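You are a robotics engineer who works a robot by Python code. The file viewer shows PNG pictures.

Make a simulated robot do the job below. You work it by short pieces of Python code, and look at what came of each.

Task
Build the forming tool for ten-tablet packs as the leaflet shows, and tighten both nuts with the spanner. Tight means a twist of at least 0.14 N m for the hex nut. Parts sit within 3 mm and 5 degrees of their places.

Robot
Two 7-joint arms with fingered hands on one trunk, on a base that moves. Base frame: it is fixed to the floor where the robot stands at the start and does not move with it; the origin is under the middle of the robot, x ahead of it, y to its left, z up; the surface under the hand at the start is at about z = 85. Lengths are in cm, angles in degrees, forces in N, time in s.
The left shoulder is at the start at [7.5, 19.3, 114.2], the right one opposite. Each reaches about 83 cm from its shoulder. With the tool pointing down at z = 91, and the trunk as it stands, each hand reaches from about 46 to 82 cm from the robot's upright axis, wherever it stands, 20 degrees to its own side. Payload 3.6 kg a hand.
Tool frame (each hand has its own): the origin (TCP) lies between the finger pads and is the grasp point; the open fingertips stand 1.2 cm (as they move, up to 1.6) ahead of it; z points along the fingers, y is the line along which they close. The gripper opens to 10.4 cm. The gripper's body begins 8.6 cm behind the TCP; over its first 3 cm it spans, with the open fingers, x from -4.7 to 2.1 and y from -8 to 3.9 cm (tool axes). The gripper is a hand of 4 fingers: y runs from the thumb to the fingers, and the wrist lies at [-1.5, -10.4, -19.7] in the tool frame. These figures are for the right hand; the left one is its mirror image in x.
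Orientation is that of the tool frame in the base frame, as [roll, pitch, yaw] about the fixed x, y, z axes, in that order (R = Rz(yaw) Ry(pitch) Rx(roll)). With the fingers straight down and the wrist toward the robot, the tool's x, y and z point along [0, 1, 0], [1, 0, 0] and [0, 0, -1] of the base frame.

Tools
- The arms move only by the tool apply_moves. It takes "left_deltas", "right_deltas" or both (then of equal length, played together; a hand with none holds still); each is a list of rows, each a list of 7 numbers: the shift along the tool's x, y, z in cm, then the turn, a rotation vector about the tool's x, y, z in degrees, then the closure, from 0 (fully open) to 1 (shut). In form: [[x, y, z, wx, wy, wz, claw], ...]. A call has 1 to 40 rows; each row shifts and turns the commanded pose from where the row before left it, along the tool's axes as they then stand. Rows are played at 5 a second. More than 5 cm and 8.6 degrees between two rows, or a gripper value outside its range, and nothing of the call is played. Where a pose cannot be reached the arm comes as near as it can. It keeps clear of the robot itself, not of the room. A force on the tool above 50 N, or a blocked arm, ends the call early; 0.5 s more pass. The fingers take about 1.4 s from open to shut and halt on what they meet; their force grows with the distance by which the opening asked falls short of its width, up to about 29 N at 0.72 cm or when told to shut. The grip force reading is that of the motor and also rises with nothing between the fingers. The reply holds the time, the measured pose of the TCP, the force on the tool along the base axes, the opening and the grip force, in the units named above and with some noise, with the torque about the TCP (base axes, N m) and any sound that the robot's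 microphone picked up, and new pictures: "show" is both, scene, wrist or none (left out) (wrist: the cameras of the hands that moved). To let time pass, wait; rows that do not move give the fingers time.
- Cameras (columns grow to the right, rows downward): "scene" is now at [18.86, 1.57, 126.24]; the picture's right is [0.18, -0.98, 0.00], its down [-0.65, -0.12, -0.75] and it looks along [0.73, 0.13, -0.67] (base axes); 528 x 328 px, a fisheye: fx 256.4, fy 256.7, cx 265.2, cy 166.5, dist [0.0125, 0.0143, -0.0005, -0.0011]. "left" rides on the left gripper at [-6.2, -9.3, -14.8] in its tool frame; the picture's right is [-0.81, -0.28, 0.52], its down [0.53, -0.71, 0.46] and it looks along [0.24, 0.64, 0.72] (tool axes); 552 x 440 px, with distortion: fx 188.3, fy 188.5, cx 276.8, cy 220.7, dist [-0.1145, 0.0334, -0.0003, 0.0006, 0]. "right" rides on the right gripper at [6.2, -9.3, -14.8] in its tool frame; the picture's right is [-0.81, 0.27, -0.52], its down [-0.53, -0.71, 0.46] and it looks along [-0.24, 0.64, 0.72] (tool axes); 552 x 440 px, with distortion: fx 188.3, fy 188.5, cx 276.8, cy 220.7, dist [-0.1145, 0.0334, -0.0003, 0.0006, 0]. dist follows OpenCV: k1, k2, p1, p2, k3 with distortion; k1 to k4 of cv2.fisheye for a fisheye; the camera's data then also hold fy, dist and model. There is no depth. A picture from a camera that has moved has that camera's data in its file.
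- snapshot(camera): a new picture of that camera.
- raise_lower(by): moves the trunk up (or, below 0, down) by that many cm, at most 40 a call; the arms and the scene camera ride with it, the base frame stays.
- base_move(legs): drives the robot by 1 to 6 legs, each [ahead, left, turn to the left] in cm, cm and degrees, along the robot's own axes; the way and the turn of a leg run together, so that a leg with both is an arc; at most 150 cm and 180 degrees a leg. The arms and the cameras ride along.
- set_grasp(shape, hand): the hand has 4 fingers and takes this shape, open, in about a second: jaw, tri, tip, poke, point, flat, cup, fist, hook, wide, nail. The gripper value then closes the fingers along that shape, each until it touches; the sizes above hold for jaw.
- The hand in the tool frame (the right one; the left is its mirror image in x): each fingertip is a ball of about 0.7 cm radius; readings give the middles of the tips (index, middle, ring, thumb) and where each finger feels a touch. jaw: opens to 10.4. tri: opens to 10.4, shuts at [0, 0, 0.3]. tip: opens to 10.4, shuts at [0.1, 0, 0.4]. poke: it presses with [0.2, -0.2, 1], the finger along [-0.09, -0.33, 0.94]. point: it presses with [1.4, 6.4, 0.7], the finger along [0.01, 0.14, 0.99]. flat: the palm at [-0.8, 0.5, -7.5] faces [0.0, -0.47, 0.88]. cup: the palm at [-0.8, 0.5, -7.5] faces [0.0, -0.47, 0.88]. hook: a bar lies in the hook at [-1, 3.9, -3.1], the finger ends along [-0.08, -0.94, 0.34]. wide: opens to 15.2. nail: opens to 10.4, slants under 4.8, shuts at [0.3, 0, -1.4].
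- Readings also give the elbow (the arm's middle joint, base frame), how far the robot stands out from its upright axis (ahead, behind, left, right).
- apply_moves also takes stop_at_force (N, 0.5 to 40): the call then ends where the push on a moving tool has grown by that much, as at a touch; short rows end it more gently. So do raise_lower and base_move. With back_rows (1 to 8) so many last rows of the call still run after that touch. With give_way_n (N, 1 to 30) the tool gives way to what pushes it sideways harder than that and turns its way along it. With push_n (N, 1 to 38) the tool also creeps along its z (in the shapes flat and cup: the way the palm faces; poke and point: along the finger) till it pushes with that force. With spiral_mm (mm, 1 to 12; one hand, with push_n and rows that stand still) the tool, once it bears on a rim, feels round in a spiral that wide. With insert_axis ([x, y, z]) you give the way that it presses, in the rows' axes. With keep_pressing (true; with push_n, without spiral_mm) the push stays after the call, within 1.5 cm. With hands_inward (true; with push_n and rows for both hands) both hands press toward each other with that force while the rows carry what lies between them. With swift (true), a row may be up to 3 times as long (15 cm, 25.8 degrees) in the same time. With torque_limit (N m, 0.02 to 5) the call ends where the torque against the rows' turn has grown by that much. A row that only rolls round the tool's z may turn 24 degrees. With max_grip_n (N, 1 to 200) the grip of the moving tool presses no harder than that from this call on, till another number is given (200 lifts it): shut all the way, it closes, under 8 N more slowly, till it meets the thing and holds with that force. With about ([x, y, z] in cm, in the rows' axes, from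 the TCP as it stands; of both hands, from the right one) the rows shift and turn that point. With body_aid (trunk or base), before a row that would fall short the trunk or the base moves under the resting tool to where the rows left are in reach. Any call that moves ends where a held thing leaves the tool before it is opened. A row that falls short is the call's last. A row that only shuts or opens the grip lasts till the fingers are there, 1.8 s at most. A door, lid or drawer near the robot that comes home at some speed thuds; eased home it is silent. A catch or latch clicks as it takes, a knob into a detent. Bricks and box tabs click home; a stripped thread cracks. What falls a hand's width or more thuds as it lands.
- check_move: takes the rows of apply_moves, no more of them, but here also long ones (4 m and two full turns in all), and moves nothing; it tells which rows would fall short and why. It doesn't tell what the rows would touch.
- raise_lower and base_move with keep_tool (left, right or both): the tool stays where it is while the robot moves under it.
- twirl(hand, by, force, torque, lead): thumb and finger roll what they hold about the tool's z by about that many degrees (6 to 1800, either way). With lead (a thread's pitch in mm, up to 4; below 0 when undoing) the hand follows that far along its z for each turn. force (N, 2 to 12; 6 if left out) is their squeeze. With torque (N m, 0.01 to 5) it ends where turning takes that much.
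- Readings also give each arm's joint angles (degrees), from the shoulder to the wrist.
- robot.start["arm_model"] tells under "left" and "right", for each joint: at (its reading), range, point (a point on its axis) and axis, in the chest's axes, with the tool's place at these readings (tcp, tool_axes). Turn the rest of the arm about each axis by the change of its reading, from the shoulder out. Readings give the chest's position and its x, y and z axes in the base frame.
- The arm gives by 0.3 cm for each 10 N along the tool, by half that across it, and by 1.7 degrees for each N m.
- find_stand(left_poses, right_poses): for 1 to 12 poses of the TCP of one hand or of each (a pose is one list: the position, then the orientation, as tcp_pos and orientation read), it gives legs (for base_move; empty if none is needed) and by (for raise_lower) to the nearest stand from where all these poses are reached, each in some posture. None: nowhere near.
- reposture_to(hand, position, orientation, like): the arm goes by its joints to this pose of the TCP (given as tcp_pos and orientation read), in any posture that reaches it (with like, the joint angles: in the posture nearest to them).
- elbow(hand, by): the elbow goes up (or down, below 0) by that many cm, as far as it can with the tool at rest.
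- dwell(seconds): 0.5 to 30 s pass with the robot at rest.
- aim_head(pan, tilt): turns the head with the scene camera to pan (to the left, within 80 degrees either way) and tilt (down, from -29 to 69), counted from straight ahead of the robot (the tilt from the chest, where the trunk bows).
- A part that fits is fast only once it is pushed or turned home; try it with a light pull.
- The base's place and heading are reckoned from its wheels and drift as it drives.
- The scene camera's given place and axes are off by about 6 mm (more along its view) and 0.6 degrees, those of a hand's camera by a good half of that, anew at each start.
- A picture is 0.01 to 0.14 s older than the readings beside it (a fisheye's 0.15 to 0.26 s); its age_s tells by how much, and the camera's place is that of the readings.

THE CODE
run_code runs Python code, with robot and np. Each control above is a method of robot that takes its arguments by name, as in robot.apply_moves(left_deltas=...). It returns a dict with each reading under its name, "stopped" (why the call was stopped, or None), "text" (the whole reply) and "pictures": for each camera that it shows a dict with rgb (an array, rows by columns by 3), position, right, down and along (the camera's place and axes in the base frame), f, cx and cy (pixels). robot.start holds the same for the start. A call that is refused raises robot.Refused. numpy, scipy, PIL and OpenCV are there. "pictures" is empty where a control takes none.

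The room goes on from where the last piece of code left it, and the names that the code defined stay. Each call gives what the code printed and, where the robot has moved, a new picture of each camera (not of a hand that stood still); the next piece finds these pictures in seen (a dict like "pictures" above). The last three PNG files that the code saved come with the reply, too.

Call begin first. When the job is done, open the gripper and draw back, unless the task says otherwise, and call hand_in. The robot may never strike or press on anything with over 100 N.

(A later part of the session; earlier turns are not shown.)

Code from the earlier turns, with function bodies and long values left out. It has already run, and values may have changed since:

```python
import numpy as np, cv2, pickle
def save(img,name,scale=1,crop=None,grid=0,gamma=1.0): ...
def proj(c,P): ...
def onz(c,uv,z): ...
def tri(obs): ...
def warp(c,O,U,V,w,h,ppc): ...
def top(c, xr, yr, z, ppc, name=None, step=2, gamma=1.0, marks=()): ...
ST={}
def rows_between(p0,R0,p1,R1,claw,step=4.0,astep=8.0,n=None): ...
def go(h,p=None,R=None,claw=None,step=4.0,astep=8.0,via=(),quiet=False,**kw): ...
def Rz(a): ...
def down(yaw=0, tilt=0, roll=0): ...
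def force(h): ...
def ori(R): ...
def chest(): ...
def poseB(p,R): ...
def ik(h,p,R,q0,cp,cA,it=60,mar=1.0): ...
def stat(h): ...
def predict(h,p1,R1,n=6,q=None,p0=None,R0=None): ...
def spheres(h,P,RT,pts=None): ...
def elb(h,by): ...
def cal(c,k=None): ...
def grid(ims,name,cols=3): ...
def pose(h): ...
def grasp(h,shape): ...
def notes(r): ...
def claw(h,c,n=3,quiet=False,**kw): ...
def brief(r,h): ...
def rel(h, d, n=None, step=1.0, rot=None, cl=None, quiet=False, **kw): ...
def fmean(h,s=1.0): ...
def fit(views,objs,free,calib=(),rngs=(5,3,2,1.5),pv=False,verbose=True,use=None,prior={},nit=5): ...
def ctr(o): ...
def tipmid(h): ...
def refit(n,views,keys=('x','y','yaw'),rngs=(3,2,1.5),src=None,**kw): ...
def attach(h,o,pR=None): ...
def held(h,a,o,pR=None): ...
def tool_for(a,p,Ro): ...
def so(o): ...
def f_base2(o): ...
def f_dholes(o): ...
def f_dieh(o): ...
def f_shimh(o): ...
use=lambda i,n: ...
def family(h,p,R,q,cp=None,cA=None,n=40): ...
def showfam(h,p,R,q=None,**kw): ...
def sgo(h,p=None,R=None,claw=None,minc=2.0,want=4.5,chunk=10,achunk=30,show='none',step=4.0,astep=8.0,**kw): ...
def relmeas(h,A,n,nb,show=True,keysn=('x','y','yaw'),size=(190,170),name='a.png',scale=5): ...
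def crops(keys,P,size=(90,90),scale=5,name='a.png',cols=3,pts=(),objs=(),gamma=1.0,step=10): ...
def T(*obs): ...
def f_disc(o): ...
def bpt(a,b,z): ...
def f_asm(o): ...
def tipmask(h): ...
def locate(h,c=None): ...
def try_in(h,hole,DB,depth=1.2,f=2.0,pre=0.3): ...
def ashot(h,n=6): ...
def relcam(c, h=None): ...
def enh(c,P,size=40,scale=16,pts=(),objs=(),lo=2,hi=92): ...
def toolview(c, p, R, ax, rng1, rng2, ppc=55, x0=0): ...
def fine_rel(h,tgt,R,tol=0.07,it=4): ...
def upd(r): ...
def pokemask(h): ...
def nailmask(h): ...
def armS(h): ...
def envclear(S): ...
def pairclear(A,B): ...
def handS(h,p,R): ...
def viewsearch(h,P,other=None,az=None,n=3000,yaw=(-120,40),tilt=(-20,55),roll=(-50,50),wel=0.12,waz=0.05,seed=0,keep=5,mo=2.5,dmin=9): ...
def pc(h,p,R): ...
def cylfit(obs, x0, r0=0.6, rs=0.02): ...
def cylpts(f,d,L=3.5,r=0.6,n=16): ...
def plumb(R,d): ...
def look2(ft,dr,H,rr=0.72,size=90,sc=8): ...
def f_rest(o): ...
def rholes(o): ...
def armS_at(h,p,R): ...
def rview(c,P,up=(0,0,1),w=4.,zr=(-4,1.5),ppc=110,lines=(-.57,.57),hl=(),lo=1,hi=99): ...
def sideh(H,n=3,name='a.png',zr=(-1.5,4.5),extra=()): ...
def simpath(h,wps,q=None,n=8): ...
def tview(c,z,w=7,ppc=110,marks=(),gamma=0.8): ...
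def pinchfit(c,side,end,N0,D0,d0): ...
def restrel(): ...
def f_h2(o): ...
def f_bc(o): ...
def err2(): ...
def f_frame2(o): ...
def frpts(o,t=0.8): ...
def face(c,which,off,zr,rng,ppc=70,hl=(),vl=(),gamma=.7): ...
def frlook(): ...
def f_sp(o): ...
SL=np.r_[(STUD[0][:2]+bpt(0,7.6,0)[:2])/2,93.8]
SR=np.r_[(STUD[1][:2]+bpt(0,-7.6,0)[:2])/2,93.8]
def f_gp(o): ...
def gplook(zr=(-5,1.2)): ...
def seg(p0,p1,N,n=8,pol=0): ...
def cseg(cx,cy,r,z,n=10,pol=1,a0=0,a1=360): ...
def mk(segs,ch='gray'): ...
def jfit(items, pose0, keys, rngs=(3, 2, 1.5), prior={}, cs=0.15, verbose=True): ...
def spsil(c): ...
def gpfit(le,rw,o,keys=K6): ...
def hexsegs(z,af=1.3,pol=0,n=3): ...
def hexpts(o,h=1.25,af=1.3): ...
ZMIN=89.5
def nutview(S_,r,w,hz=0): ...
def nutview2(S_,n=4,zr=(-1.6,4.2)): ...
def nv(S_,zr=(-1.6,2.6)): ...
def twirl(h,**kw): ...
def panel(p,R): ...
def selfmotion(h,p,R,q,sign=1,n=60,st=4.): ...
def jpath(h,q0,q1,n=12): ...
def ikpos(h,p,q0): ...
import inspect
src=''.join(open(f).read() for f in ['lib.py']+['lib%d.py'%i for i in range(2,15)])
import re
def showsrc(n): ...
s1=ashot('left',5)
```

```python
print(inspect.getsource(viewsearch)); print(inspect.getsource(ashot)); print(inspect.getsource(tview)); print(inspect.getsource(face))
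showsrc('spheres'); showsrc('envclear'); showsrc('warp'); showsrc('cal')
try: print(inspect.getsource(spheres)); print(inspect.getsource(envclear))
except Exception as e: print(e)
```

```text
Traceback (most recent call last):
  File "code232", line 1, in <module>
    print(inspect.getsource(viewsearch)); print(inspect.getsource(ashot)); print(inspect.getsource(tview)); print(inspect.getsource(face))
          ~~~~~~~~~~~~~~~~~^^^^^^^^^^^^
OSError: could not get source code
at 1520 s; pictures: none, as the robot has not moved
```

```python
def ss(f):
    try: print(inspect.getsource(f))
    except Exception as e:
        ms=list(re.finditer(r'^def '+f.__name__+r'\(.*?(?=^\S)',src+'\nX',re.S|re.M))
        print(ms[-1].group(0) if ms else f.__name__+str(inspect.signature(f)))
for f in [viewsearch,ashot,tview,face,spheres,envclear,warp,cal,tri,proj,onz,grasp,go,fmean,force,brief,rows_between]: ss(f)
```

```text
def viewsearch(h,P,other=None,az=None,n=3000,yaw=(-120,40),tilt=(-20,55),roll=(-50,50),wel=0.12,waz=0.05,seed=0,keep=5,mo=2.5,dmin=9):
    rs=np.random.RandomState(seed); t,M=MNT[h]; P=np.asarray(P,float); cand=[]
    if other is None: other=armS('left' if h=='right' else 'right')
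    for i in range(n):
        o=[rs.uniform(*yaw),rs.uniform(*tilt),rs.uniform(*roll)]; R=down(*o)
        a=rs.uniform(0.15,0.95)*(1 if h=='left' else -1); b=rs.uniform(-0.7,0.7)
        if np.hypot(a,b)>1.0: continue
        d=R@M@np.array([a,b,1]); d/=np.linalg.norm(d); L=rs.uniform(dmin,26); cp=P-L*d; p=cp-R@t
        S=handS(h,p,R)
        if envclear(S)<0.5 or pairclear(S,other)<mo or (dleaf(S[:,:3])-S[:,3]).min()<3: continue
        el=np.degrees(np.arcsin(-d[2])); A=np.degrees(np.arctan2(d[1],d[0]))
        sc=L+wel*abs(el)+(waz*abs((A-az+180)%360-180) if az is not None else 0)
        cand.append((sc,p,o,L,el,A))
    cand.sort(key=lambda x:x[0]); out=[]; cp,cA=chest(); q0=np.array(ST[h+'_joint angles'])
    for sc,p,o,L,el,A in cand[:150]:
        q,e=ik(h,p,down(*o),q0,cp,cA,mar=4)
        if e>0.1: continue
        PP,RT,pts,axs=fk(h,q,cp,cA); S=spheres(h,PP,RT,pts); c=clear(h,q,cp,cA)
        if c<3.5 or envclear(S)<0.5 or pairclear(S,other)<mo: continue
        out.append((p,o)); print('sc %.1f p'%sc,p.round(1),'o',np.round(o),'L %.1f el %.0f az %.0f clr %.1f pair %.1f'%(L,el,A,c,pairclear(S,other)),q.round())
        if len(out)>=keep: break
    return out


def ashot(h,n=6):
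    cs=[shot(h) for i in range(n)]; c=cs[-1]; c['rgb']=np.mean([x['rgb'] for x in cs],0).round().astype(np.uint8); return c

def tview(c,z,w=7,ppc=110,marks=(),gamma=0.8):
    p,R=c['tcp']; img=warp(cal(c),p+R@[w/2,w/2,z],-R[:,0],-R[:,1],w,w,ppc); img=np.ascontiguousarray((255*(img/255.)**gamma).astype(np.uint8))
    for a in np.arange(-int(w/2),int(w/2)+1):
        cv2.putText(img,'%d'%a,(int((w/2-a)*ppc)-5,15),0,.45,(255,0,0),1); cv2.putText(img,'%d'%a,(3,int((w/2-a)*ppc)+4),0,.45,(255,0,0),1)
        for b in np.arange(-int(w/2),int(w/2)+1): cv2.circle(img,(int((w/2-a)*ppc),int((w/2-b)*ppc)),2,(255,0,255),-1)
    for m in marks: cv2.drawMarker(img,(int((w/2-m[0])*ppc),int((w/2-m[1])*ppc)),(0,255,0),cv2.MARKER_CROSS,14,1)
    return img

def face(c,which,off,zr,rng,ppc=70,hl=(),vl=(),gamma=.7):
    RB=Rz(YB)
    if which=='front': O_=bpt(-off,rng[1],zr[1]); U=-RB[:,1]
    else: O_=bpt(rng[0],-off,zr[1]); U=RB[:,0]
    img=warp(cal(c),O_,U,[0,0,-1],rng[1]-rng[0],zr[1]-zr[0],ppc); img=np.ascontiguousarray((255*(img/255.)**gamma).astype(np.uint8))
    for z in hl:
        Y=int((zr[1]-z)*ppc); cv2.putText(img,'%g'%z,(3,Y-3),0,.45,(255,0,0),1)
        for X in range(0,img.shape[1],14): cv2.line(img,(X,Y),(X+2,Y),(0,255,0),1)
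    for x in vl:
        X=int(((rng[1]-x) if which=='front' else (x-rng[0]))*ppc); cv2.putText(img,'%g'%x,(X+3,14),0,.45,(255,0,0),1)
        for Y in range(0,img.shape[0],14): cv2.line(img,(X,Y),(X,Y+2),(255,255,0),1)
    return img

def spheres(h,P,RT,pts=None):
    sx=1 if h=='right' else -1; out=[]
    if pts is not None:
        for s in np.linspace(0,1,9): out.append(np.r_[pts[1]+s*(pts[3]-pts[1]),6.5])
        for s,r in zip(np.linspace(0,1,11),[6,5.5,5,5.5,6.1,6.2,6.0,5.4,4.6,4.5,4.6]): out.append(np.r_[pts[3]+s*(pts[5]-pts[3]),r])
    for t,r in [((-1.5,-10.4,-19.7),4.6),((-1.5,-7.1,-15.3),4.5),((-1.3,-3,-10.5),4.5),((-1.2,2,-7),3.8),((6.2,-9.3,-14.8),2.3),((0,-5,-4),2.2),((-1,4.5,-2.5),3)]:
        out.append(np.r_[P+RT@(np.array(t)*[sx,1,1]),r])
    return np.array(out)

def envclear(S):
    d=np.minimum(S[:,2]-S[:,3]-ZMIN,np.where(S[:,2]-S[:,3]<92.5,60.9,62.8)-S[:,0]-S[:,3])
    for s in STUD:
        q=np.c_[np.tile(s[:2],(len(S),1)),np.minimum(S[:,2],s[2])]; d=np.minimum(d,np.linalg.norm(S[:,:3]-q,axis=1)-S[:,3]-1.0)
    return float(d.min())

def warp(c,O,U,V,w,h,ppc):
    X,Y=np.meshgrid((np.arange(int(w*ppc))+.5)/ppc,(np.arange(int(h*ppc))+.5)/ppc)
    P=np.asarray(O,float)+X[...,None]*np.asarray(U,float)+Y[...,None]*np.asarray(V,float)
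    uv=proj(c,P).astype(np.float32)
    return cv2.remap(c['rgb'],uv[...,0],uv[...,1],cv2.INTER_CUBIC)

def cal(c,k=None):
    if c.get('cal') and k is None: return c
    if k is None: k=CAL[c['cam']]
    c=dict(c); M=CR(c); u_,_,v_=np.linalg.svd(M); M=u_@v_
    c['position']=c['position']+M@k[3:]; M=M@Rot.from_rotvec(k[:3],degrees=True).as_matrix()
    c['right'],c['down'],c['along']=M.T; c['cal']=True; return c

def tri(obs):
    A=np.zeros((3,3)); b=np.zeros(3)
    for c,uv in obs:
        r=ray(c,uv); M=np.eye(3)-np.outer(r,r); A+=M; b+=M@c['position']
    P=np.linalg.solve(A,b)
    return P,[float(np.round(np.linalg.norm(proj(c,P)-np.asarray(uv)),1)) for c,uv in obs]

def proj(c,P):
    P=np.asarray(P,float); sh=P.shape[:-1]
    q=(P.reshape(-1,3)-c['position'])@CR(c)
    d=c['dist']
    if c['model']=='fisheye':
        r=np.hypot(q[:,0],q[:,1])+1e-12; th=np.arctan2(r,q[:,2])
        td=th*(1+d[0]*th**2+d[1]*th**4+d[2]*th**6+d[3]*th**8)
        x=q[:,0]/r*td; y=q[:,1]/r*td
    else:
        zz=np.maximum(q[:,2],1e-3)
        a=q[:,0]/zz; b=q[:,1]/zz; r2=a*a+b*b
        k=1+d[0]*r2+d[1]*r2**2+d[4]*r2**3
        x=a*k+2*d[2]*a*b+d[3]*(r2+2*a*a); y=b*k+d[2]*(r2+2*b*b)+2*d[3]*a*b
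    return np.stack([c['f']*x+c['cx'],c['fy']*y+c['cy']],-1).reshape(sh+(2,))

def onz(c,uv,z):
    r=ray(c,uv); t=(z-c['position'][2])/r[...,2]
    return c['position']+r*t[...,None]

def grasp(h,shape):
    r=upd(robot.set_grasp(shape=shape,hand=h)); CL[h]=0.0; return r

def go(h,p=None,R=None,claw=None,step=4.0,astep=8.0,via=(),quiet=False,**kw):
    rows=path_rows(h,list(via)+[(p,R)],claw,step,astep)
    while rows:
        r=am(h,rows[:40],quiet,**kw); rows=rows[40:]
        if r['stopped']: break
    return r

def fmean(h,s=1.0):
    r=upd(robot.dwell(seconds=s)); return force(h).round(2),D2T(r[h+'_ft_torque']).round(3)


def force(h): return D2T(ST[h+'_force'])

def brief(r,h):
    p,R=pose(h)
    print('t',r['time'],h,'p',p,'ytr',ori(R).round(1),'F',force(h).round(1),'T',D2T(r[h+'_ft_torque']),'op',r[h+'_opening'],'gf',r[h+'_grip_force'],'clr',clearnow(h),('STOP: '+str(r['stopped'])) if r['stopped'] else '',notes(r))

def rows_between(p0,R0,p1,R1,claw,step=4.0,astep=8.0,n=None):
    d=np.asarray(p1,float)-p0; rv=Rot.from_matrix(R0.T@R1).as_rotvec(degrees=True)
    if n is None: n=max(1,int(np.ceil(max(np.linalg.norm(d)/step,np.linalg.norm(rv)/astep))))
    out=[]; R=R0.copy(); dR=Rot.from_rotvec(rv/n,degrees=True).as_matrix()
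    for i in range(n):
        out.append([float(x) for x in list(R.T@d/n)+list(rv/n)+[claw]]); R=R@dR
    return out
at 1520 s; pictures: none, as the robot has not moved
```

```python
print(ZMIN)
v1=viewsearch('left',(39,73.5,85.4),yaw=(-110,0),wel=0.25,az=-67,waz=0.1)
v2=viewsearch('left',(35.8,72.2,85.6),yaw=(-110,0),wel=-0.3)
```

```text
89.5
sc 22.4 p [48.1 68.1 92.7] o [-98.  27.  50.] L 11.2 el 41 az -56 clr 16.7 pair 25.5 [ 71.  58. -83.  59.   2.  58.  17.]
sc 23.9 p [45.8 71.2 94.6] o [-90.  43.  45.] L 13.9 el 32 az -47 clr 17.5 pair 25.5 [ 68.  61. -84.  57.  17.  66.  20.]
sc 25.1 p [47.6 79.  94.2] o [-73.  48.  34.] L 17.9 el 26 az -60 clr 15.9 pair 25.5 [ 70.  55. -87.  34.  23.  76.  33.]
sc 26.7 p [46.5 72.6 93.5] o [-67.  49.   7.] L 16.5 el 38 az -61 clr 12.1 pair 25.5 [ 75.  43. -93.  17.  14.  90.  55.]
sc 26.7 p [43.8 74.7 94. ] o [-71.  54.  12.] L 18.5 el 28 az -56 clr 13.2 pair 25.5 [ 72.  46. -94.  18.  21.  96.  50.]
sc -5.8 p [47.2 76.4 92.5] o [-32.  -9.  20.] L 20.1 el 86 az 70 clr 17.6 pair 25.5 [  73.   61.  -65.   87. -120.   53.  168.]
sc -3.5 p [43.3 77.5 92.4] o [-18.  -8.  16.] L 20.8 el 81 az 39 clr 15.1 pair 25.5 [  40.   44.  -10.   96. -142.   78.  166.]
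sc -3.3 p [40.3 63.2 92. ] o [-107.   14.   31.] L 15.3 el 62 az -51 clr 14.8 pair 25.5 [  93.   64. -105.   82.  -21.   50.   40.]
sc -2.8 p [42.7 66.2 92.5] o [-89.   2.   3.] L 21.2 el 80 az -84 clr 17.0 pair 25.5 [ 109.   52. -121.   71.  -33.   56.   80.]
sc -2.7 p [45.  69.9 92.9] o [-54.  14.   5.] L 19.5 el 74 az -38 clr 19.1 pair 25.5 [ 104.   66. -116.   82.  -23.   29.   90.]
at 1520 s; pictures: none, as the robot has not moved
```

```python
simpath('left',[((42.7,66.2,92.5),down(-89,2,3)),((46,68,94),down(-95,15,28)),((48.1,68.1,92.7),down(-98,27,50)),((45.8,71.2,94.6),down(-90,43,45))],n=4)
sgo('left',(42.7,66.2,92.5),down(-89,2,3)); upd(robot.dwell(seconds=.6)); s2=ashot('left',6)
sgo('left',(46,68,94),down(-95,15,28))
sgo('left',(48.1,68.1,92.7),down(-98,27,50)); upd(robot.dwell(seconds=.6)); s3=ashot('left',6)
sgo('left',(45.8,71.2,94.6),down(-90,43,45)); upd(robot.dwell(seconds=.6)); s4=ashot('left',6)
def up4(c,P,r=90,k=5):
    uv=proj(cal(c),P).round().astype(int); im=np.pad(c['rgb'],((r,r),(r,r),(0,0)))[uv[1]:uv[1]+2*r,uv[0]:uv[0]+2*r]
    return cv2.resize(im,None,fx=k,fy=k,interpolation=cv2.INTER_CUBIC)
grid([up4(s3,(41,74.5,85.3),130,3.7),up4(s4,(41,74.5,85.3),130,3.7)],'a.png',2)
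save(top(cal(s2),(33,39),(69.2,75.2),85.7,140,step=1),'b.png')
```

```text
[42.7 66.2 92.5] [-89.   2.   3.] q [ 109.   52. -121.   70.  -33.   57.   80.] clr 16.9 err 0.00 min|q6| 50 el [ 17.  81. 125.]
   [46 68 94] [-95.  15.  28.] q [  95.   60. -104.   68.  -18.   54.   47.] clr 17.3 err 0.00 min|q6| 53 el [ 13.  84. 121.]
   [48.1 68.1 92.7] [-98.  27.  50.] q [ 74.  58. -88.  59.   6.  58.  15.] clr 16.7 err 0.00 min|q6| 53 el [ 12.  83. 116.]
   [45.8 71.2 94.6] [-90.  43.  45.] q [ 68.  61. -84.  57.  17.  67.  20.] clr 16.9 err 0.00 min|q6| 60 el [ 10.  84. 115.]
left at [42.82 66.2  92.52] [-89.1   1.8   3. ] q [ 109.   52. -120.   70.  -34.   57.   81.] clear 16.8 op 2.9 F [-0.1  0.3 -0.1]
left at [45.99 68.03 94.06] [-94.8  15.2  28. ] q [  94.   60. -103.   68.  -19.   54.   48.] clear 17.7 op 2.9 F [-0.3  0.  -0.7]
left at [48.16 68.05 92.67] [-98.3  27.1  50.3] q [ 73.  58. -86.  59.   4.  58.  16.] clear 16.7 op 2.9 F [-0.3  0.8 -0.1]
left at [45.8  71.17 94.76] [-89.9  42.9  44.6] q [ 67.  61. -82.  57.  15.  66.  22.] clear 17.5 op 2.9 F [-0.2 -0.6  0.8]
at 1527 s; pictures: scene, left, a.png, b.png
```

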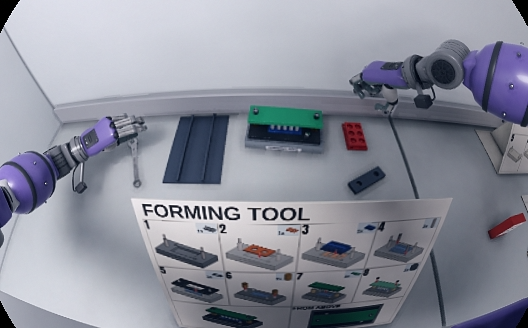

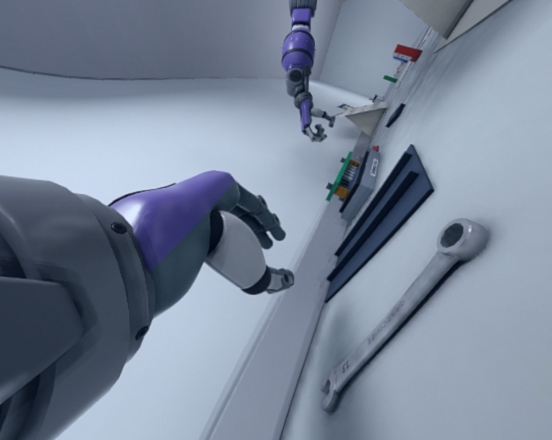

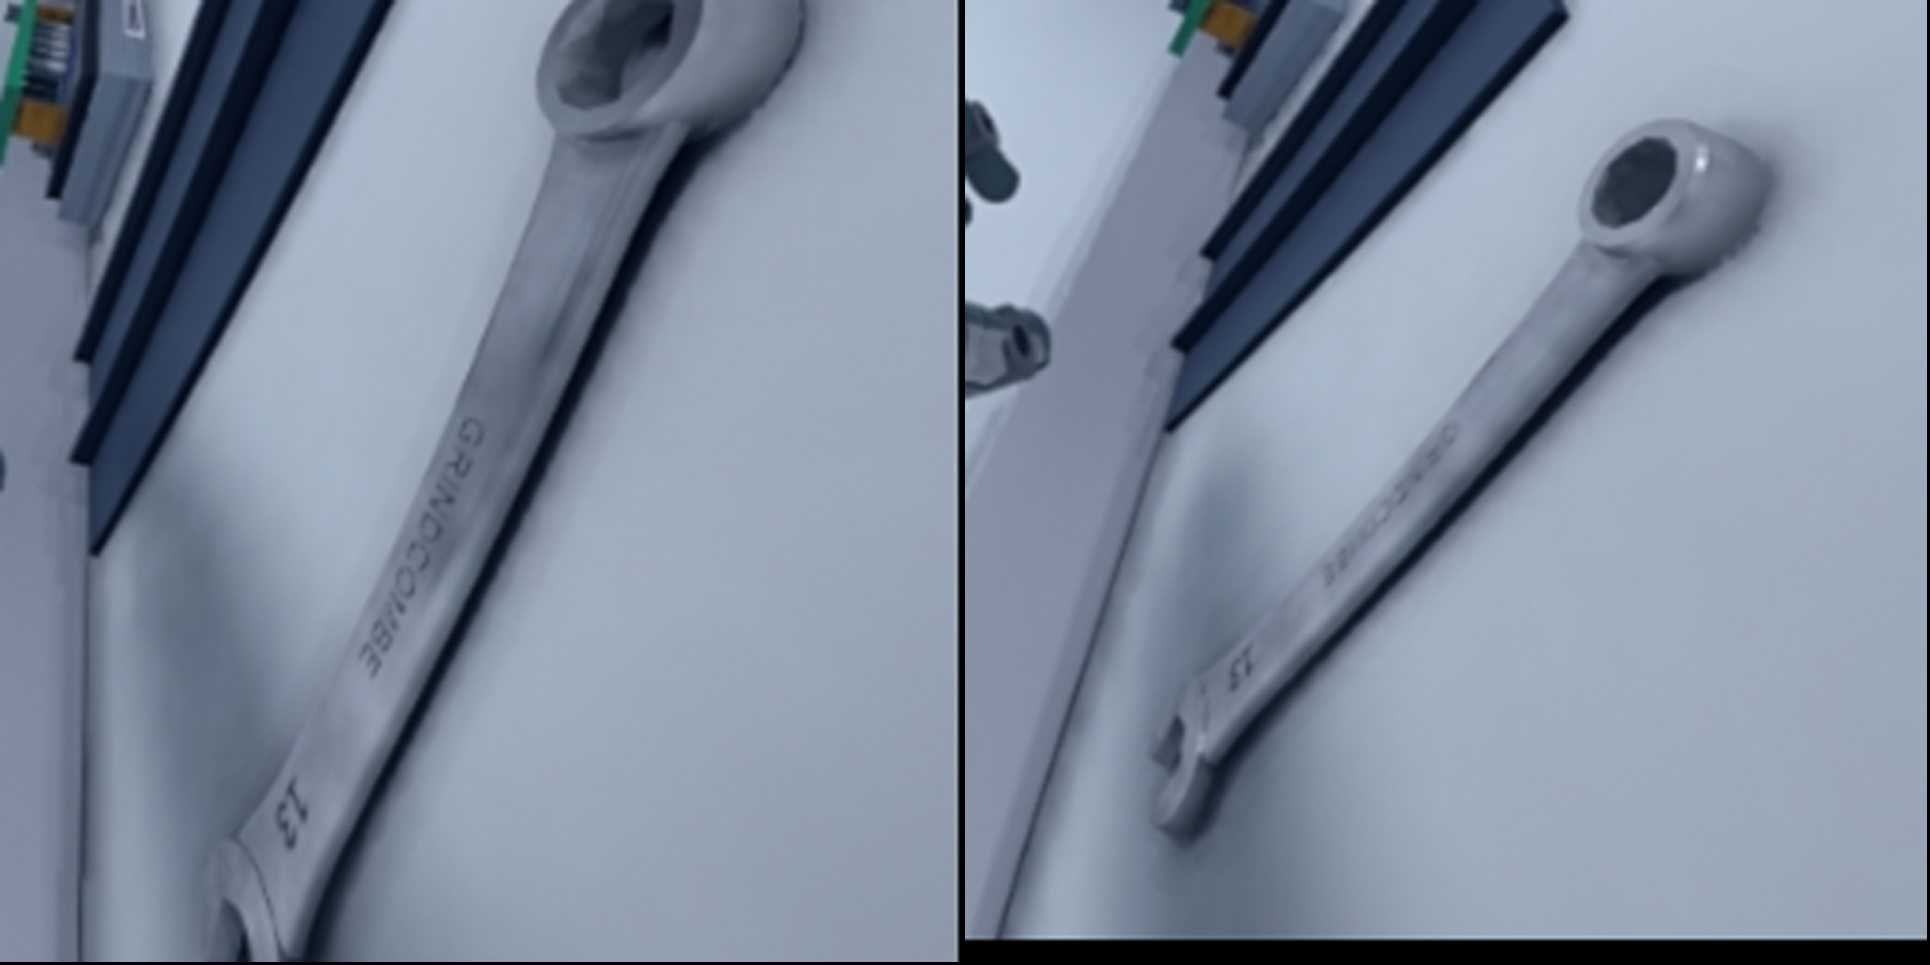

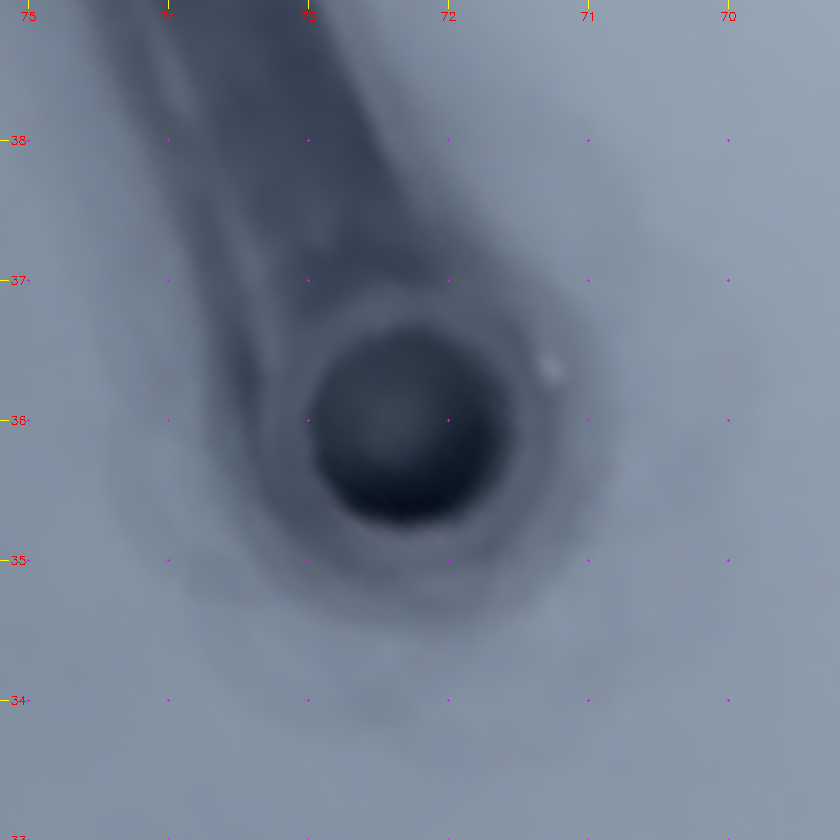

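```python
def sview(c,O_,yaw,z,xr,yr,ppc=100,gamma=1.0,marks=(),st=1):
    # plane view in a frame with origin O_, x along yaw (picture right), y up in picture
    X=Rz(yaw)[:,0]; Y=Rz(yaw)[:,1]; O3=np.r_[O_[:2],z]
    img=warp(cal(c),O3+X*xr[0]+Y*yr[1],X,-Y,xr[1]-xr[0],yr[1]-yr[0],ppc).astype(np.float32)
    a,b=np.percentile(img,[.5,99.5]); img=np.ascontiguousarray((255*np.clip((img-a)/(b-a),0,1)**gamma).astype(np.uint8))
    for x in np.arange(np.ceil(xr[0]),xr[1],st):
        cv2.putText(img,'%g'%x,(int((x-xr[0])*ppc)-4,12),0,.4,(255,0,0),1)
        for y in np.arange(np.ceil(yr[0]),yr[1],st): cv2.circle(img,(int((x-xr[0])*ppc),int((yr[1]-y)*ppc)),1,(255,0,255),-1)
    for y in np.arange(np.ceil(yr[0]),yr[1],st): cv2.putText(img,'%g'%y,(2,int((yr[1]-y)*ppc)+4),0,.4,(255,0,0),1)
    for m in marks: cv2.drawMarker(img,(int((m[0]-xr[0])*ppc),int((yr[1]-m[1])*ppc)),(0,255,0),cv2.MARKER_CROSS,12,1)
    return img
RG0=np.array([35.9,72.3,85.]); YS=22.5
grid([sview(c,RG0,YS,85.75,(-2,18),(-2,2),95) for c in (s1,s2,s3,s4)],'a.png',1)
grid([sview(c,RG0,YS,86.2,(-2,2),(-2,2),120) for c in (s1,s2,s3,s4)],'b.png',4)
for c in (s1,s2,s3,s4): print(cal(c)['position'])
```

```text
[ 35.79  79.08 106.67]
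[ 35.67  76.08 106.65]
[34.51 80.74 92.49]
[30.94 82.31 92.75]
at 1527 s; pictures: a.png, b.png
```

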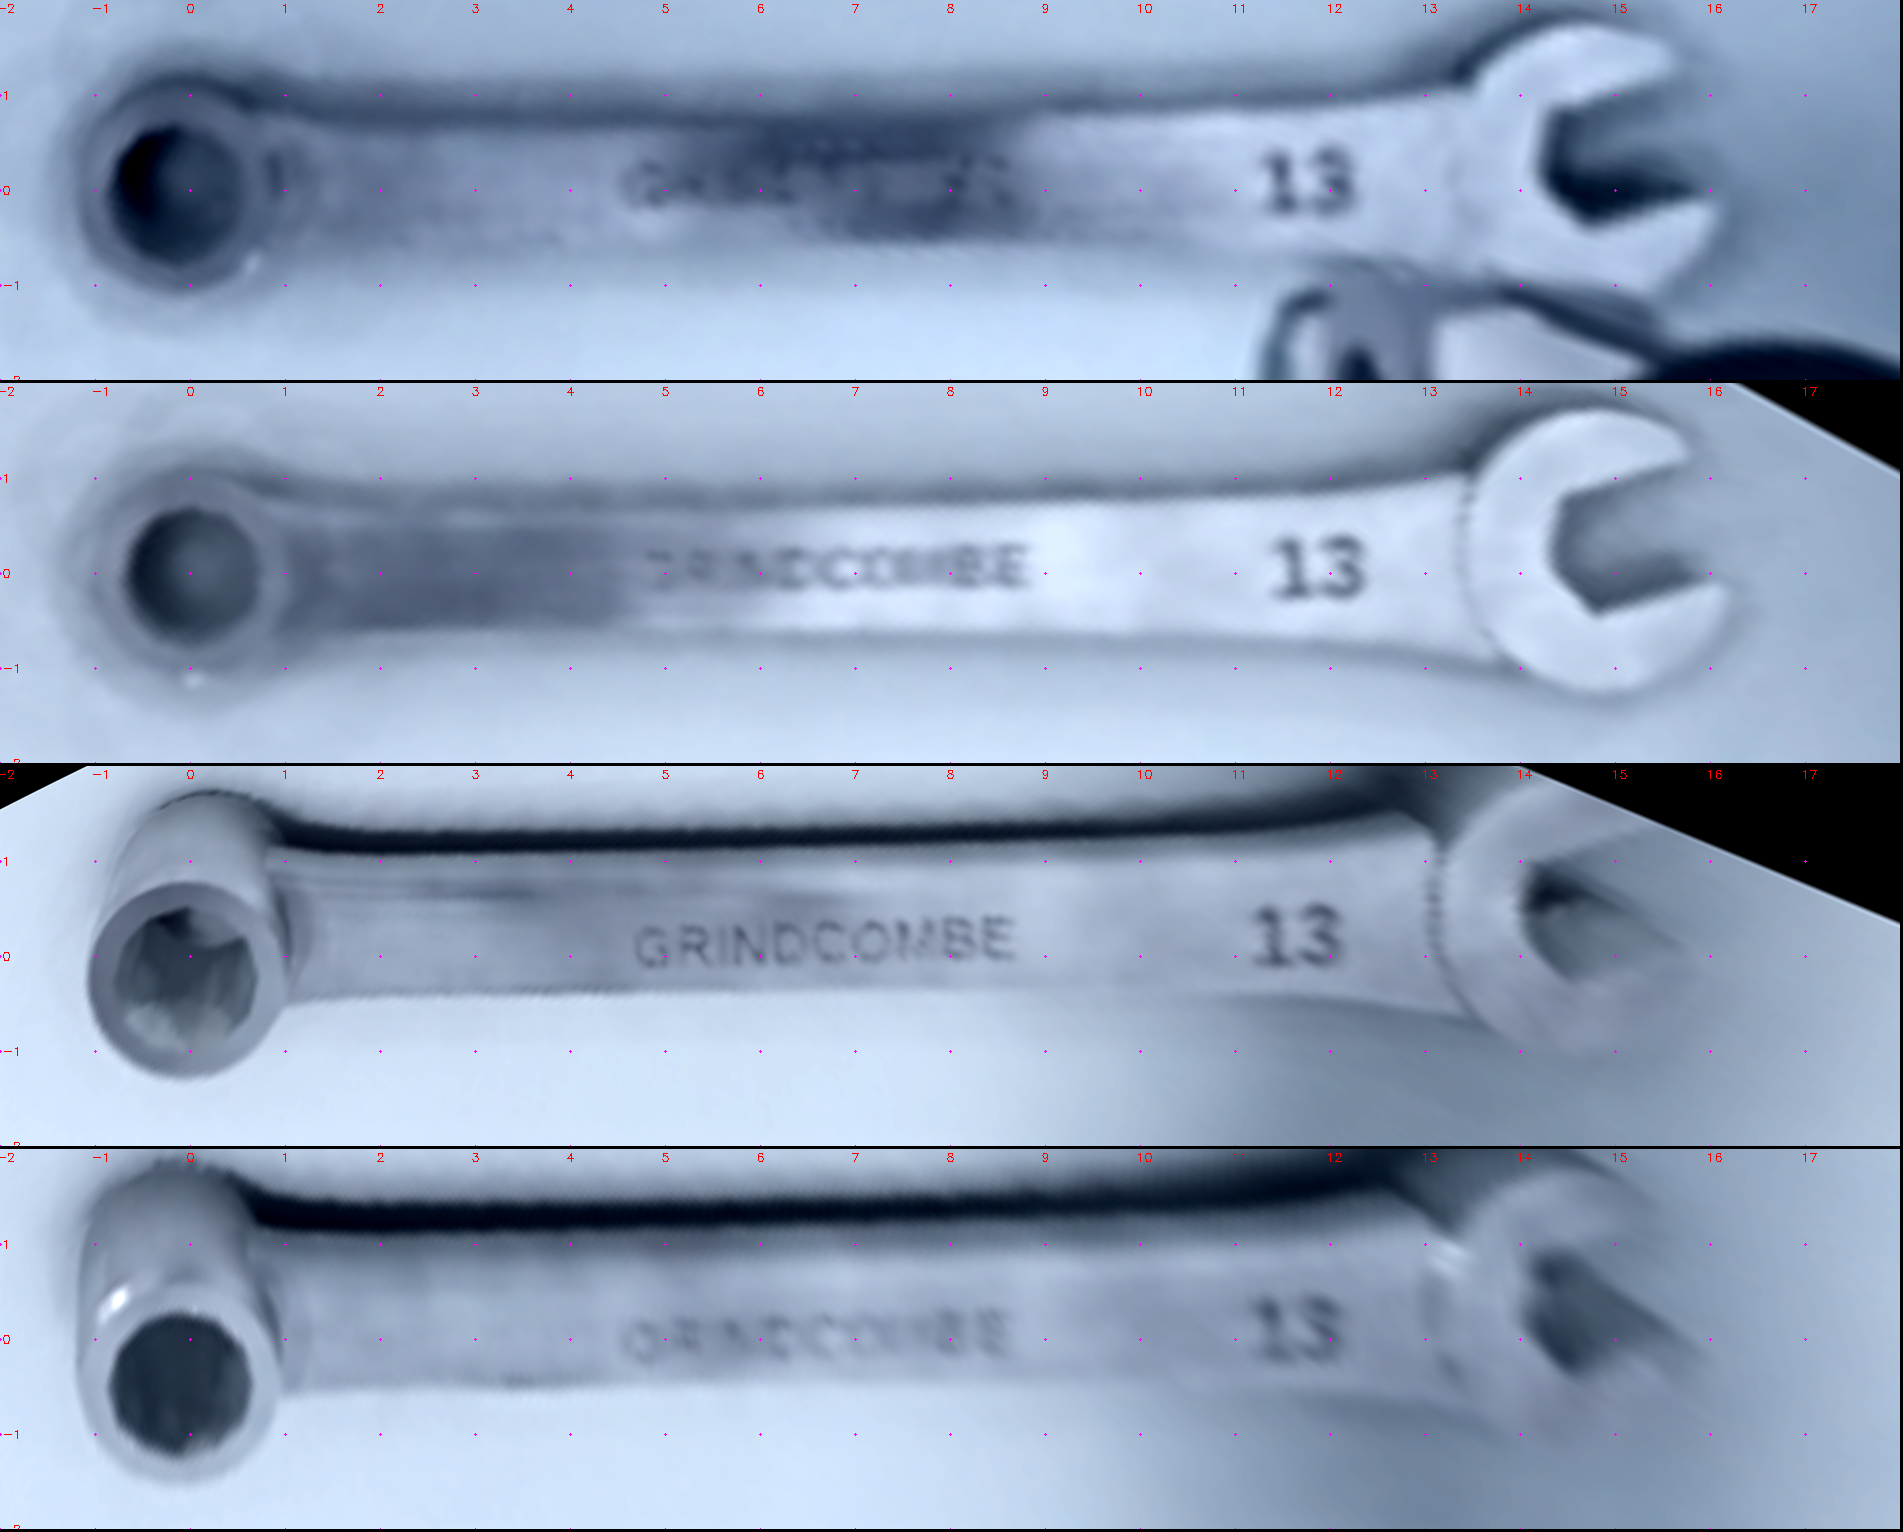

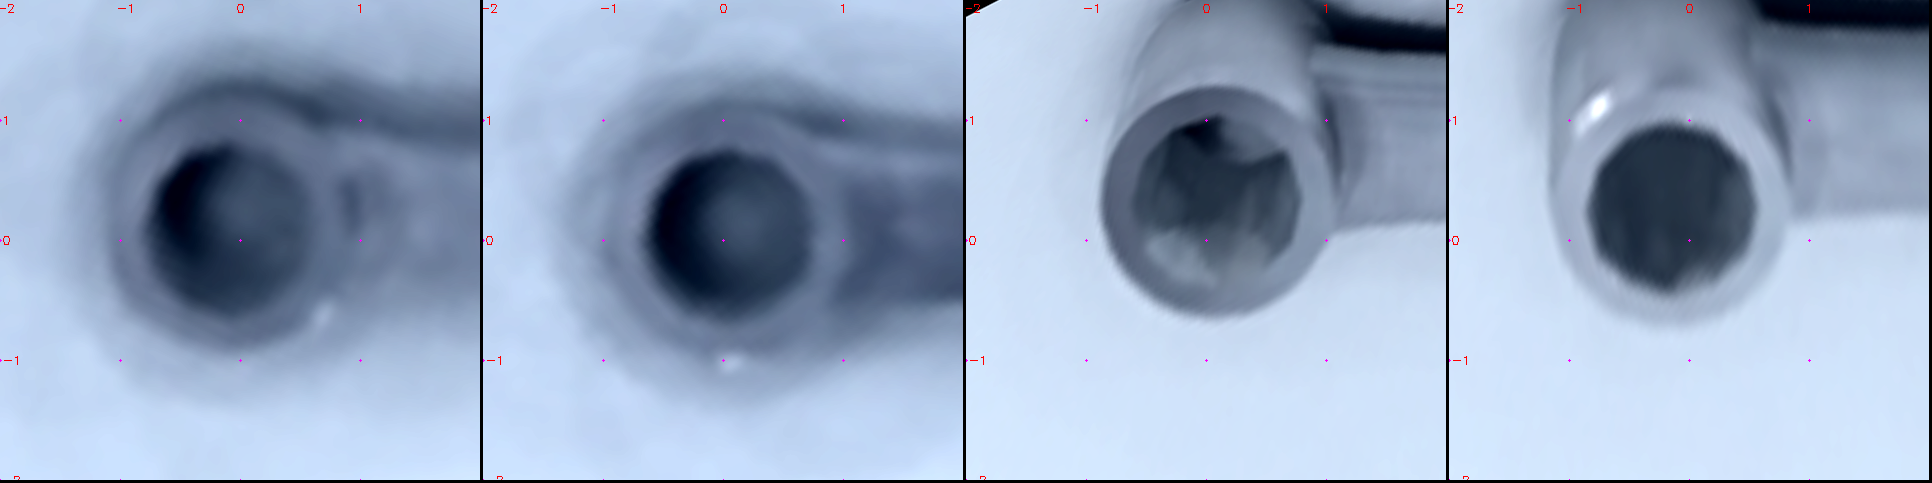

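```python
RG=np.array([35.87,72.26,85.]); YS=23.0
XS=Rz(YS)[:,0]; YSv=Rz(YS)[:,1]
G=RG+7.8*XS; RS=down(YS-90)
PG=np.r_[G[:2],84.4]-RS@np.array([-0.28,0,0]); print(G,PG)
def atnut(S,yaw,back=0,z=92.7): 
    R=down(yaw); return np.r_[S[:2],z]-R@np.array([7.0+back,0,0]),R
wp=[((44,72,95),down(-75,15,15)),(PG+[0,0,6],RS),(PG,RS),(PG+[0,0,12],RS),(atnut(SL,-69,3)[0]+[0,0,4],down(-69)),atnut(SL,-69),atnut(SL,-90),atnut(SL,-110),atnut(SL,-69,3),atnut(SR,-64,3),atnut(SR,-64),atnut(SR,-85),atnut(SR,-105)]
q=simpath('left',wp,n=5)
```

```text
[43.05 75.31 85.  ] [43.31 75.42 84.4 ]
   [44 72 95] [-75.  15.  15.] q [  97.   68. -104.   75.  -26.   47.   71.] clr 18.2 err 0.01 min|q6| 47 el [ 10.  86. 123.]
   [43.3 75.4 90.4] [-67.  -0.   0.] q [ 102.   58. -114.   61.  -35.   55.   90.] clr 17.5 err 0.00 min|q6| 48 el [ 15.  83. 123.]
   [43.3 75.4 84.4] [-67.  -0.   0.] q [  92.   52. -111.   51.  -30.   54.   82.] clr 15.5 err 0.03 min|q6| 54 el [ 16.  81. 119.]
   [43.3 75.4 96.4] [-67.  -0.   0.] q [ 111.   61. -116.   67.  -40.   58.   98.] clr 16.4 err 0.00 min|q6| 54 el [ 13.  84. 126.]
   [43.2 38.3 96.7] [-69.  -0.   0.] q [ 122.   23. -129.   90.  -58.   22.  155.] clr 12.4 err 0.02 min|q6| 22 el [ 25.  68. 131.]
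   [46.  39.4 92.7] [-69.  -0.   0.] q [ 112.   22. -124.   79.  -56.   25.  145.] clr 11.4 err 0.00 min|q6| 22 el [ 26.  68. 127.]
   [45.5 41.9 92.7] [-90.  -0.   0.] q [ 104.   25. -110.   69.  -49.   47.  113.] clr 9.7 err 0.00 min|q6| 30 el [ 26.  69. 123.]
   [45.9 44.3 92.7] [-110.   -0.    0.] q [ 100.   19. -105.   53.  -46.   68.   89.] clr 7.4 err 0.00 min|q6| 51 el [ 26.  66. 121.]
   [43.2 38.3 92.7] [-69.  -0.   0.] q [ 116.   22. -128.   87.  -61.   20.  155.] clr 8.6 err 0.02 min|q6| 20 el [ 26.  68. 128.]
   [42.1 22.4 92.7] [-64.  -0.   0.] q [ 122.  -10. -141.   74.  -45.    9.  171.] clr 10.4 err 0.03 min|q6| 9 el [ 27.  51. 131.]
   [44.8 23.7 92.7] [-64.  -0.   0.] q [ 117.   -6. -136.   68.  -47.   16.  165.] clr 10.4 err 0.03 min|q6| 10 el [ 27.  53. 129.]
   [44.1 26.1 92.7] [-85.  -0.   0.] q [ 107.    3. -117.   62.  -48.   36.  131.] clr 6.8 err 0.00 min|q6| 19 el [ 28.  57. 124.]
   [44.3 28.6 92.7] [-105.   -0.    0.] q [ 101.    1. -109.   47.  -45.   57.  104.] clr 4.7 err 0.00 min|q6| 40 el [ 27.  56. 121.]
at 1527 s; pictures: none, as the robot has not moved
```

```python
sgo('left',(44,72,101),down(-60,20,20)); sgo('left',(44,70,103),down(-40,10,5))
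cp,cA=chest(); q0=np.array(ST['left_joint angles'])
Pn=np.array([45,68,102.]); Rn=down(-50,0,0)
qn,e=ik('left',Pn,Rn,np.array([120,60,-125,90,125,-35,-40.]),cp,cA); print(qn.round(),e)
jpath('left',q0,qn,8)
```

```text
left at [ 44.05  71.95 101.14] [-60.2  20.2  20.2] q [ 104.   80. -105.   96.  -33.   26.   88.] clear 20.5 op 2.9 F [ 0.1 -0.2 -0.5]
left at [ 44.11  70.   102.73] [-40.4  10.1   5. ] q [ 124.   74. -121.  100.  -70.   29.  150.] clear 17.8 op 2.9 F [ 0.9 -0.3 -1. ]
[ 125.   61. -123.   87.  125.  -42.  -44.] 0.005633474608157568
0.00 [ 44.1  69.8 102.8] [-40.  10.   5.] leaf 17.8 env 12.2 vmin 51
0.12 [ 47.1  67.  106.2] [-44.  22.   7.] leaf 18.1 env 10.0 vmin 51
0.25 [ 50.6  66.9 109.4] [-43.  32.  11.] leaf 19.1 env 7.0 vmin 51
0.38 [ 53.7  69.2 110.9] [-38.  35.  16.] leaf 20.4 env 4.2 vmin 51
0.50 [ 55.2  72.3 110.1] [-32.  32.  19.] leaf 20.2 env 2.4 vmin 51
0.62 [ 54.7  74.6 107.5] [-27.  23.  20.] leaf 20.1 env 2.3 vmin 51
0.75 [ 52.3  74.8 104.3] [-28.  11.  17.] leaf 20.0 env 4.0 vmin 51
0.88 [ 48.7  72.4 102.1] [-36.   1.  10.] leaf 19.8 env 7.2 vmin 51
1.00 [ 45.  68. 102.] [-50.   0.   0.] leaf 19.7 env 11.1 vmin 51
at 1530 s; pictures: scene, left
```

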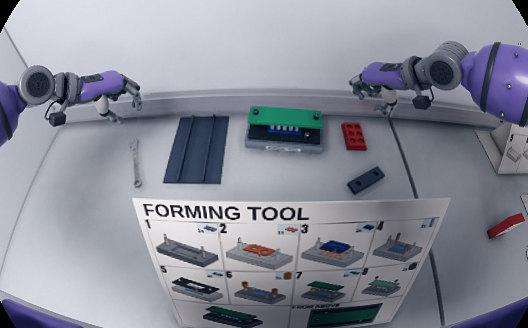

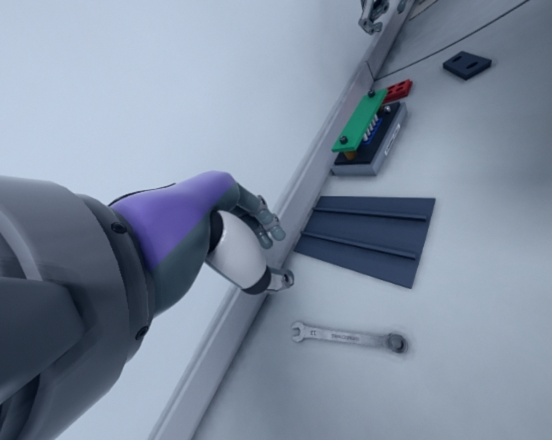

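```python
best=[]
for P in [(44,62,104),(42,64,104),(44,66,105)]:
  for o in [(-30,20,0),(-25,25,10),(-35,25,10),(-30,30,5),(-20,20,10),(-40,30,10)]:
    cm,em,q=predict('left',np.array(P,float),down(*o),8); print(P,o,q.round(),round(cm,1),round(em,2))
```

```text
(44, 62, 104) (-30, 20, 0) [ 140.   66. -146.  109.  -74.    5.  171.] 12.6 1.75
(44, 62, 104) (-25, 25, 10) [  29.   29.    2.  123. -143.   68.  171.] 7.3 0.02
(44, 62, 104) (-35, 25, 10) [  31.   48.   -7.  118. -126.   53.  171.] 8.9 0.03
(44, 62, 104) (-30, 30, 5) [ 133.   72. -141.  119.  -16.  -17.  102.] 8.7 1.66
(44, 62, 104) (-20, 20, 10) [ 140.   66. -146.  107.  -74.    4.  171.] 13.8 7.08
(44, 62, 104) (-40, 30, 10) [  34.   64.  -21.  116. -114.   30.  171.] 9.9 0.04
(42, 64, 104) (-30, 20, 0) [ 143.   73. -146.  112.  -79.    9.  171.] 12.5 1.5
(42, 64, 104) (-25, 25, 10) [  24.   33.    7.  126. -139.   67.  171.] 6.9 0.02
(42, 64, 104) (-35, 25, 10) [  24.   54.   -3.  121. -121.   49.  171.] 9.1 0.09
(42, 64, 104) (-30, 30, 5) [  20.   49.    3.  121. -121.   46.  171.] 9.0 0.29
(42, 64, 104) (-20, 20, 10) [ 142.   75. -146.  111.  -81.    8.  171.] 13.5 6.8
(42, 64, 104) (-40, 30, 10) [  29.   74.  -22.  118. -109.   21.  171.] 10.5 0.04
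(44, 66, 105) (-30, 20, 0) [ 144.   72. -146.  109.  -77.   10.  171.] 14.4 0.53
(44, 66, 105) (-25, 25, 10) [ 142.   75. -146.  109.  -84.    3.  171.] 14.5 4.38
(44, 66, 105) (-35, 25, 10) [  31.   62.  -10.  115. -115.   42.  171.] 12.0 0.1
(44, 66, 105) (-30, 30, 5) [ 141.   77. -146.  115.  -14.   -8.   99.] 11.8 1.07
(44, 66, 105) (-20, 20, 10) [ 144.   72. -146.  107.  -79.    9.  171.] 15.4 5.83
(44, 66, 105) (-40, 30, 10) [ 124.   80. -126.  112.  -84.    3.  159.] 13.3 0.03
at 1530 s; pictures: none, as the robot has not moved
```

```python
sgo('left',(40,72,102),down(-40,18,12))
cp,cA=chest(); q0=np.array(ST['left_joint angles']); p,R=pose('left')
qn=q0+[0,0,0,0,180,-2*q0[5],-180]; qn,e=ik('left',p,R,qn,cp,cA); print(q0,qn.round(),e)
jpath('left',q0,qn,8)
```

```text
left at [ 39.94  71.95 102.07] [-39.9  18.   12.1] q [ 124.   88. -124.  113.  -86.   18.  154.] clear 16.1 op 2.9 F [ 0.2  0.4 -0.9]
[ 124.3   88.1 -123.7  112.7  -86.2   18.2  154.3] [ 124.   88. -124.  113.   94.  -18.  -26.] 0.0029072636216766843
0.00 [ 39.9  71.9 102.2] [-40.  18.  12.] leaf 16.1 env 12.6 vmin 51
0.12 [ 40.6  69.9 104.1] [-44.  25.  12.] leaf 15.8 env 13.9 vmin 51
0.25 [ 41.8  69.2 106.1] [-45.  31.  14.] leaf 15.7 env 15.2 vmin 51
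0.38 [ 43.1  69.9 107.5] [-43.  34.  17.] leaf 15.8 env 14.9 vmin 51
0.50 [ 44.1  71.3 107.8] [-40.  35.  18.] leaf 16.1 env 14.0 vmin 51
0.62 [ 44.3  72.9 106.9] [-36.  32.  19.] leaf 16.4 env 13.5 vmin 51
0.75 [ 43.6  73.7 105.3] [-35.  27.  18.] leaf 16.5 env 13.9 vmin 51
0.88 [ 42.   73.5 103.4] [-36.  22.  16.] leaf 16.4 env 13.4 vmin 51
1.00 [ 39.9  72.  102.1] [-40.  18.  12.] leaf 16.1 env 12.5 vmin 51
at 1531 s; pictures: scene, left
```

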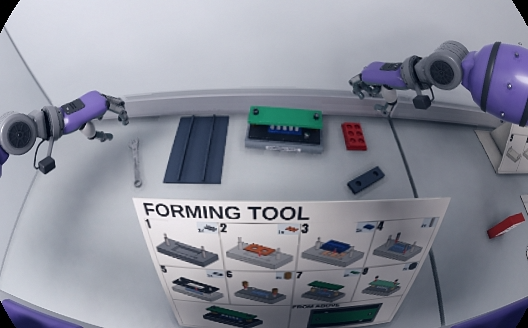

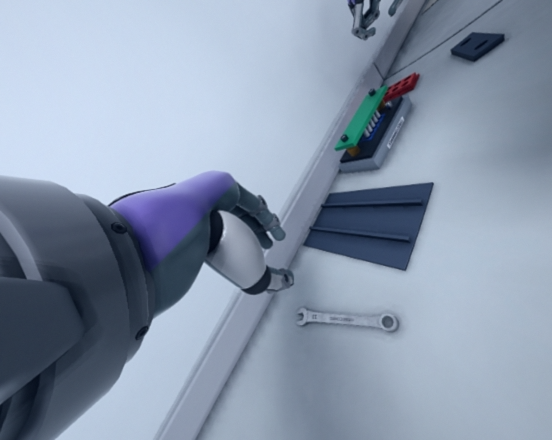

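```python
sgo('left',(43,70,98),down(-40,15,10))
cp,cA=chest(); q0=np.array(ST['left_joint angles']); p,R=pose('left')
qn=q0+[0,0,0,0,180,-2*q0[5],-180]; qn,e=ik('left',p,R,qn,cp,cA); print(q0,qn.round(),e)
jpath('left',q0,qn,4)
pos,orn=poseB(p,R)
r=upd(robot.reposture_to(hand='left',position=pos,orientation=orn,like=list(map(float,qn)))); stat('left')
grasp('left','nail'); claw('left',0.74,max_grip_n=6)
simpath('left',wp[1:],n=5)
```

```text
left at [43.01 69.91 97.98] [-39.8  15.2   9.6] q [ 119.   77. -124.  105.  -84.   14.  157.] clear 15.5 op 2.9 F [-0.8  0.7 -0.4]
[ 119.4   77.2 -124.4  105.3  -84.2   13.8  157.1] [ 119.   77. -124.  105.   96.  -14.  -23.] 0.0005555838353505714
0.00 [43.  69.8 98.1] [-40.  15.  10.] leaf 15.5 env 8.9 vmin 51
0.25 [ 44.5  67.6 100.9] [-43.  25.  10.] leaf 15.3 env 10.6 vmin 51
0.50 [ 46.4  69.  102. ] [-39.  28.  14.] leaf 15.8 env 11.0 vmin 51
0.75 [ 46.   71.  100.3] [-36.  22.  14.] leaf 16.1 env 10.2 vmin 51
1.00 [43.  69.9 98. ] [-40.  15.  10.] leaf 15.6 env 8.8 vmin 51
left q [ 117.   77. -122.  105.   95.  -14.  -22.] clear 15.6 el [  5.2  87.9 125.9]
left claw 0.74 op 2.69 gf 0.0 tips [[-0.17, 1.98, -1.34], [0.91, -0.37, -4.78], [2.5, -0.67, -5.64], [-0.19, -2.2, -1.48]] F [ 0.2 -0.3 -0.4] ['left_mean force: [0.13, 0.05, 0.0]', 'right_mean force: [0.09, -0.03, -0.07]']
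   [43.3 75.4 90.4] [-67.  -0.   0.] q [ 100.   58. -110.   62.  141.  -56.  -88.] clr 17.4 err 0.01 min|q6| 20 el [ 14.  83. 122.]
   [43.3 75.4 84.4] [-67.  -0.   0.] q [  90.   53. -107.   52.  146.  -54.  -96.] clr 15.5 err 0.03 min|q6| 54 el [ 16.  81. 119.]
   [43.3 75.4 96.4] [-67.  -0.   0.] q [ 109.   62. -111.   68.  137.  -59.  -81.] clr 16.4 err 0.00 min|q6| 54 el [ 13.  84. 125.]
   [43.2 38.3 96.7] [-69.  -0.   0.] q [ 119.   25. -124.   91.  115.  -25.  -21.] clr 12.4 err 0.02 min|q6| 25 el [ 25.  69. 130.]
   [46.  39.4 92.7] [-69.  -0.   0.] q [ 110.   24. -120.   80.  118.  -28.  -31.] clr 10.9 err 0.00 min|q6| 25 el [ 26.  68. 126.]
   [45.5 41.9 92.7] [-90.  -0.   0.] q [ 102.   25. -106.   69.  127.  -49.  -65.] clr 9.4 err 0.00 min|q6| 32 el [ 25.  69. 122.]
   [45.9 44.3 92.7] [-110.   -0.    0.] q [  99.   20. -102.   53.  131.  -69.  -90.] clr 7.1 err 0.00 min|q6| 53 el [ 26.  66. 121.]
   [43.2 38.3 92.7] [-69.  -0.   0.] q [ 114.   24. -124.   88.  113.  -22.  -21.] clr 8.3 err 0.02 min|q6| 22 el [ 26.  68. 127.]
   [42.1 22.4 92.7] [-64.  -0.   0.] q [ 118.   -6. -133.   75.  110.  -15.    8.] clr 10.4 err 0.00 min|q6| 15 el [ 27.  53. 129.]
   [44.8 23.7 92.7] [-64.  -0.   0.] q [ 113.   -2. -127.   69.  112.  -21.   -3.] clr 8.7 err 0.03 min|q6| 16 el [ 28.  55. 127.]
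   [44.1 26.1 92.7] [-85.  -0.   0.] q [ 103.    5. -109.   62.  120.  -40.  -44.] clr 5.3 err 0.00 min|q6| 25 el [ 27.  58. 122.]
   [44.3 28.6 92.7] [-105.   -0.    0.] q [  98.    2. -100.   48.  126.  -60.  -73.] clr 3.6 err 0.00 min|q6| 44 el [ 27.  56. 120.]
at 1540 s; pictures: scene, left
```

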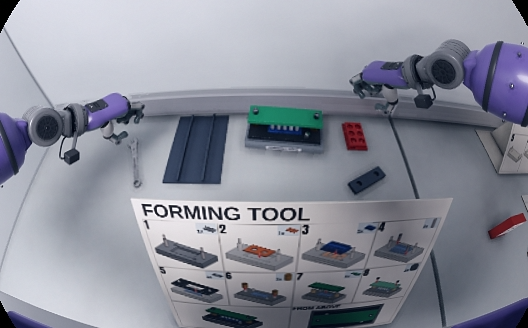

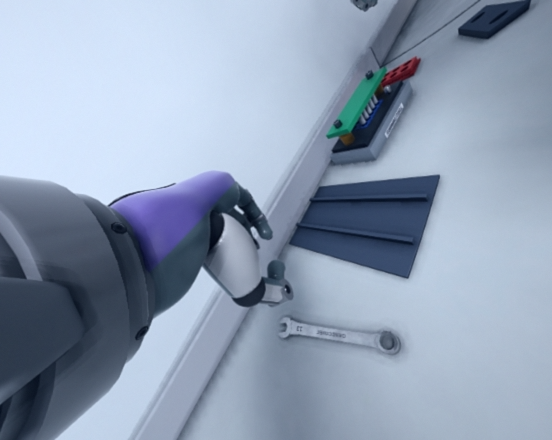

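```python
sgo('left',PG+[0,0,7],RS); sgo('left',PG+[0,0,2.2],RS)
upd(robot.dwell(seconds=.6)); s5=ashot('left',5); p,R=pose('left')
tp=p+R@np.array([-0.2,0,-1.45]); m=[(XS@(tp-RG),YSv@(tp-RG))]; print(p,ori(R),m)
save(sview(s5,RG,YS,85.72,(-2,18),(-3,3),90,marks=m),'a.png')
```

```text
left at [43.22 75.49 91.41] [-66.6   0.1   0.3] q [  98.   60. -105.   63.  138.  -57.  -85.] clear 17.6 op 2.7 F [-0.2 -0.1 -0.7]
left at [43.2  75.46 86.68] [-67.1   0.1   0.2] q [  91.   56. -102.   56.  140.  -55.  -92.] clear 16.3 op 2.7 F [-1.  -0.   0.5]
[43.19 75.47 86.68] [-67.11   0.02   0.25] [(np.float64(7.785629527497988), np.float64(0.09973051235853747))]
at 1543 s; pictures: scene, left, a.png
```

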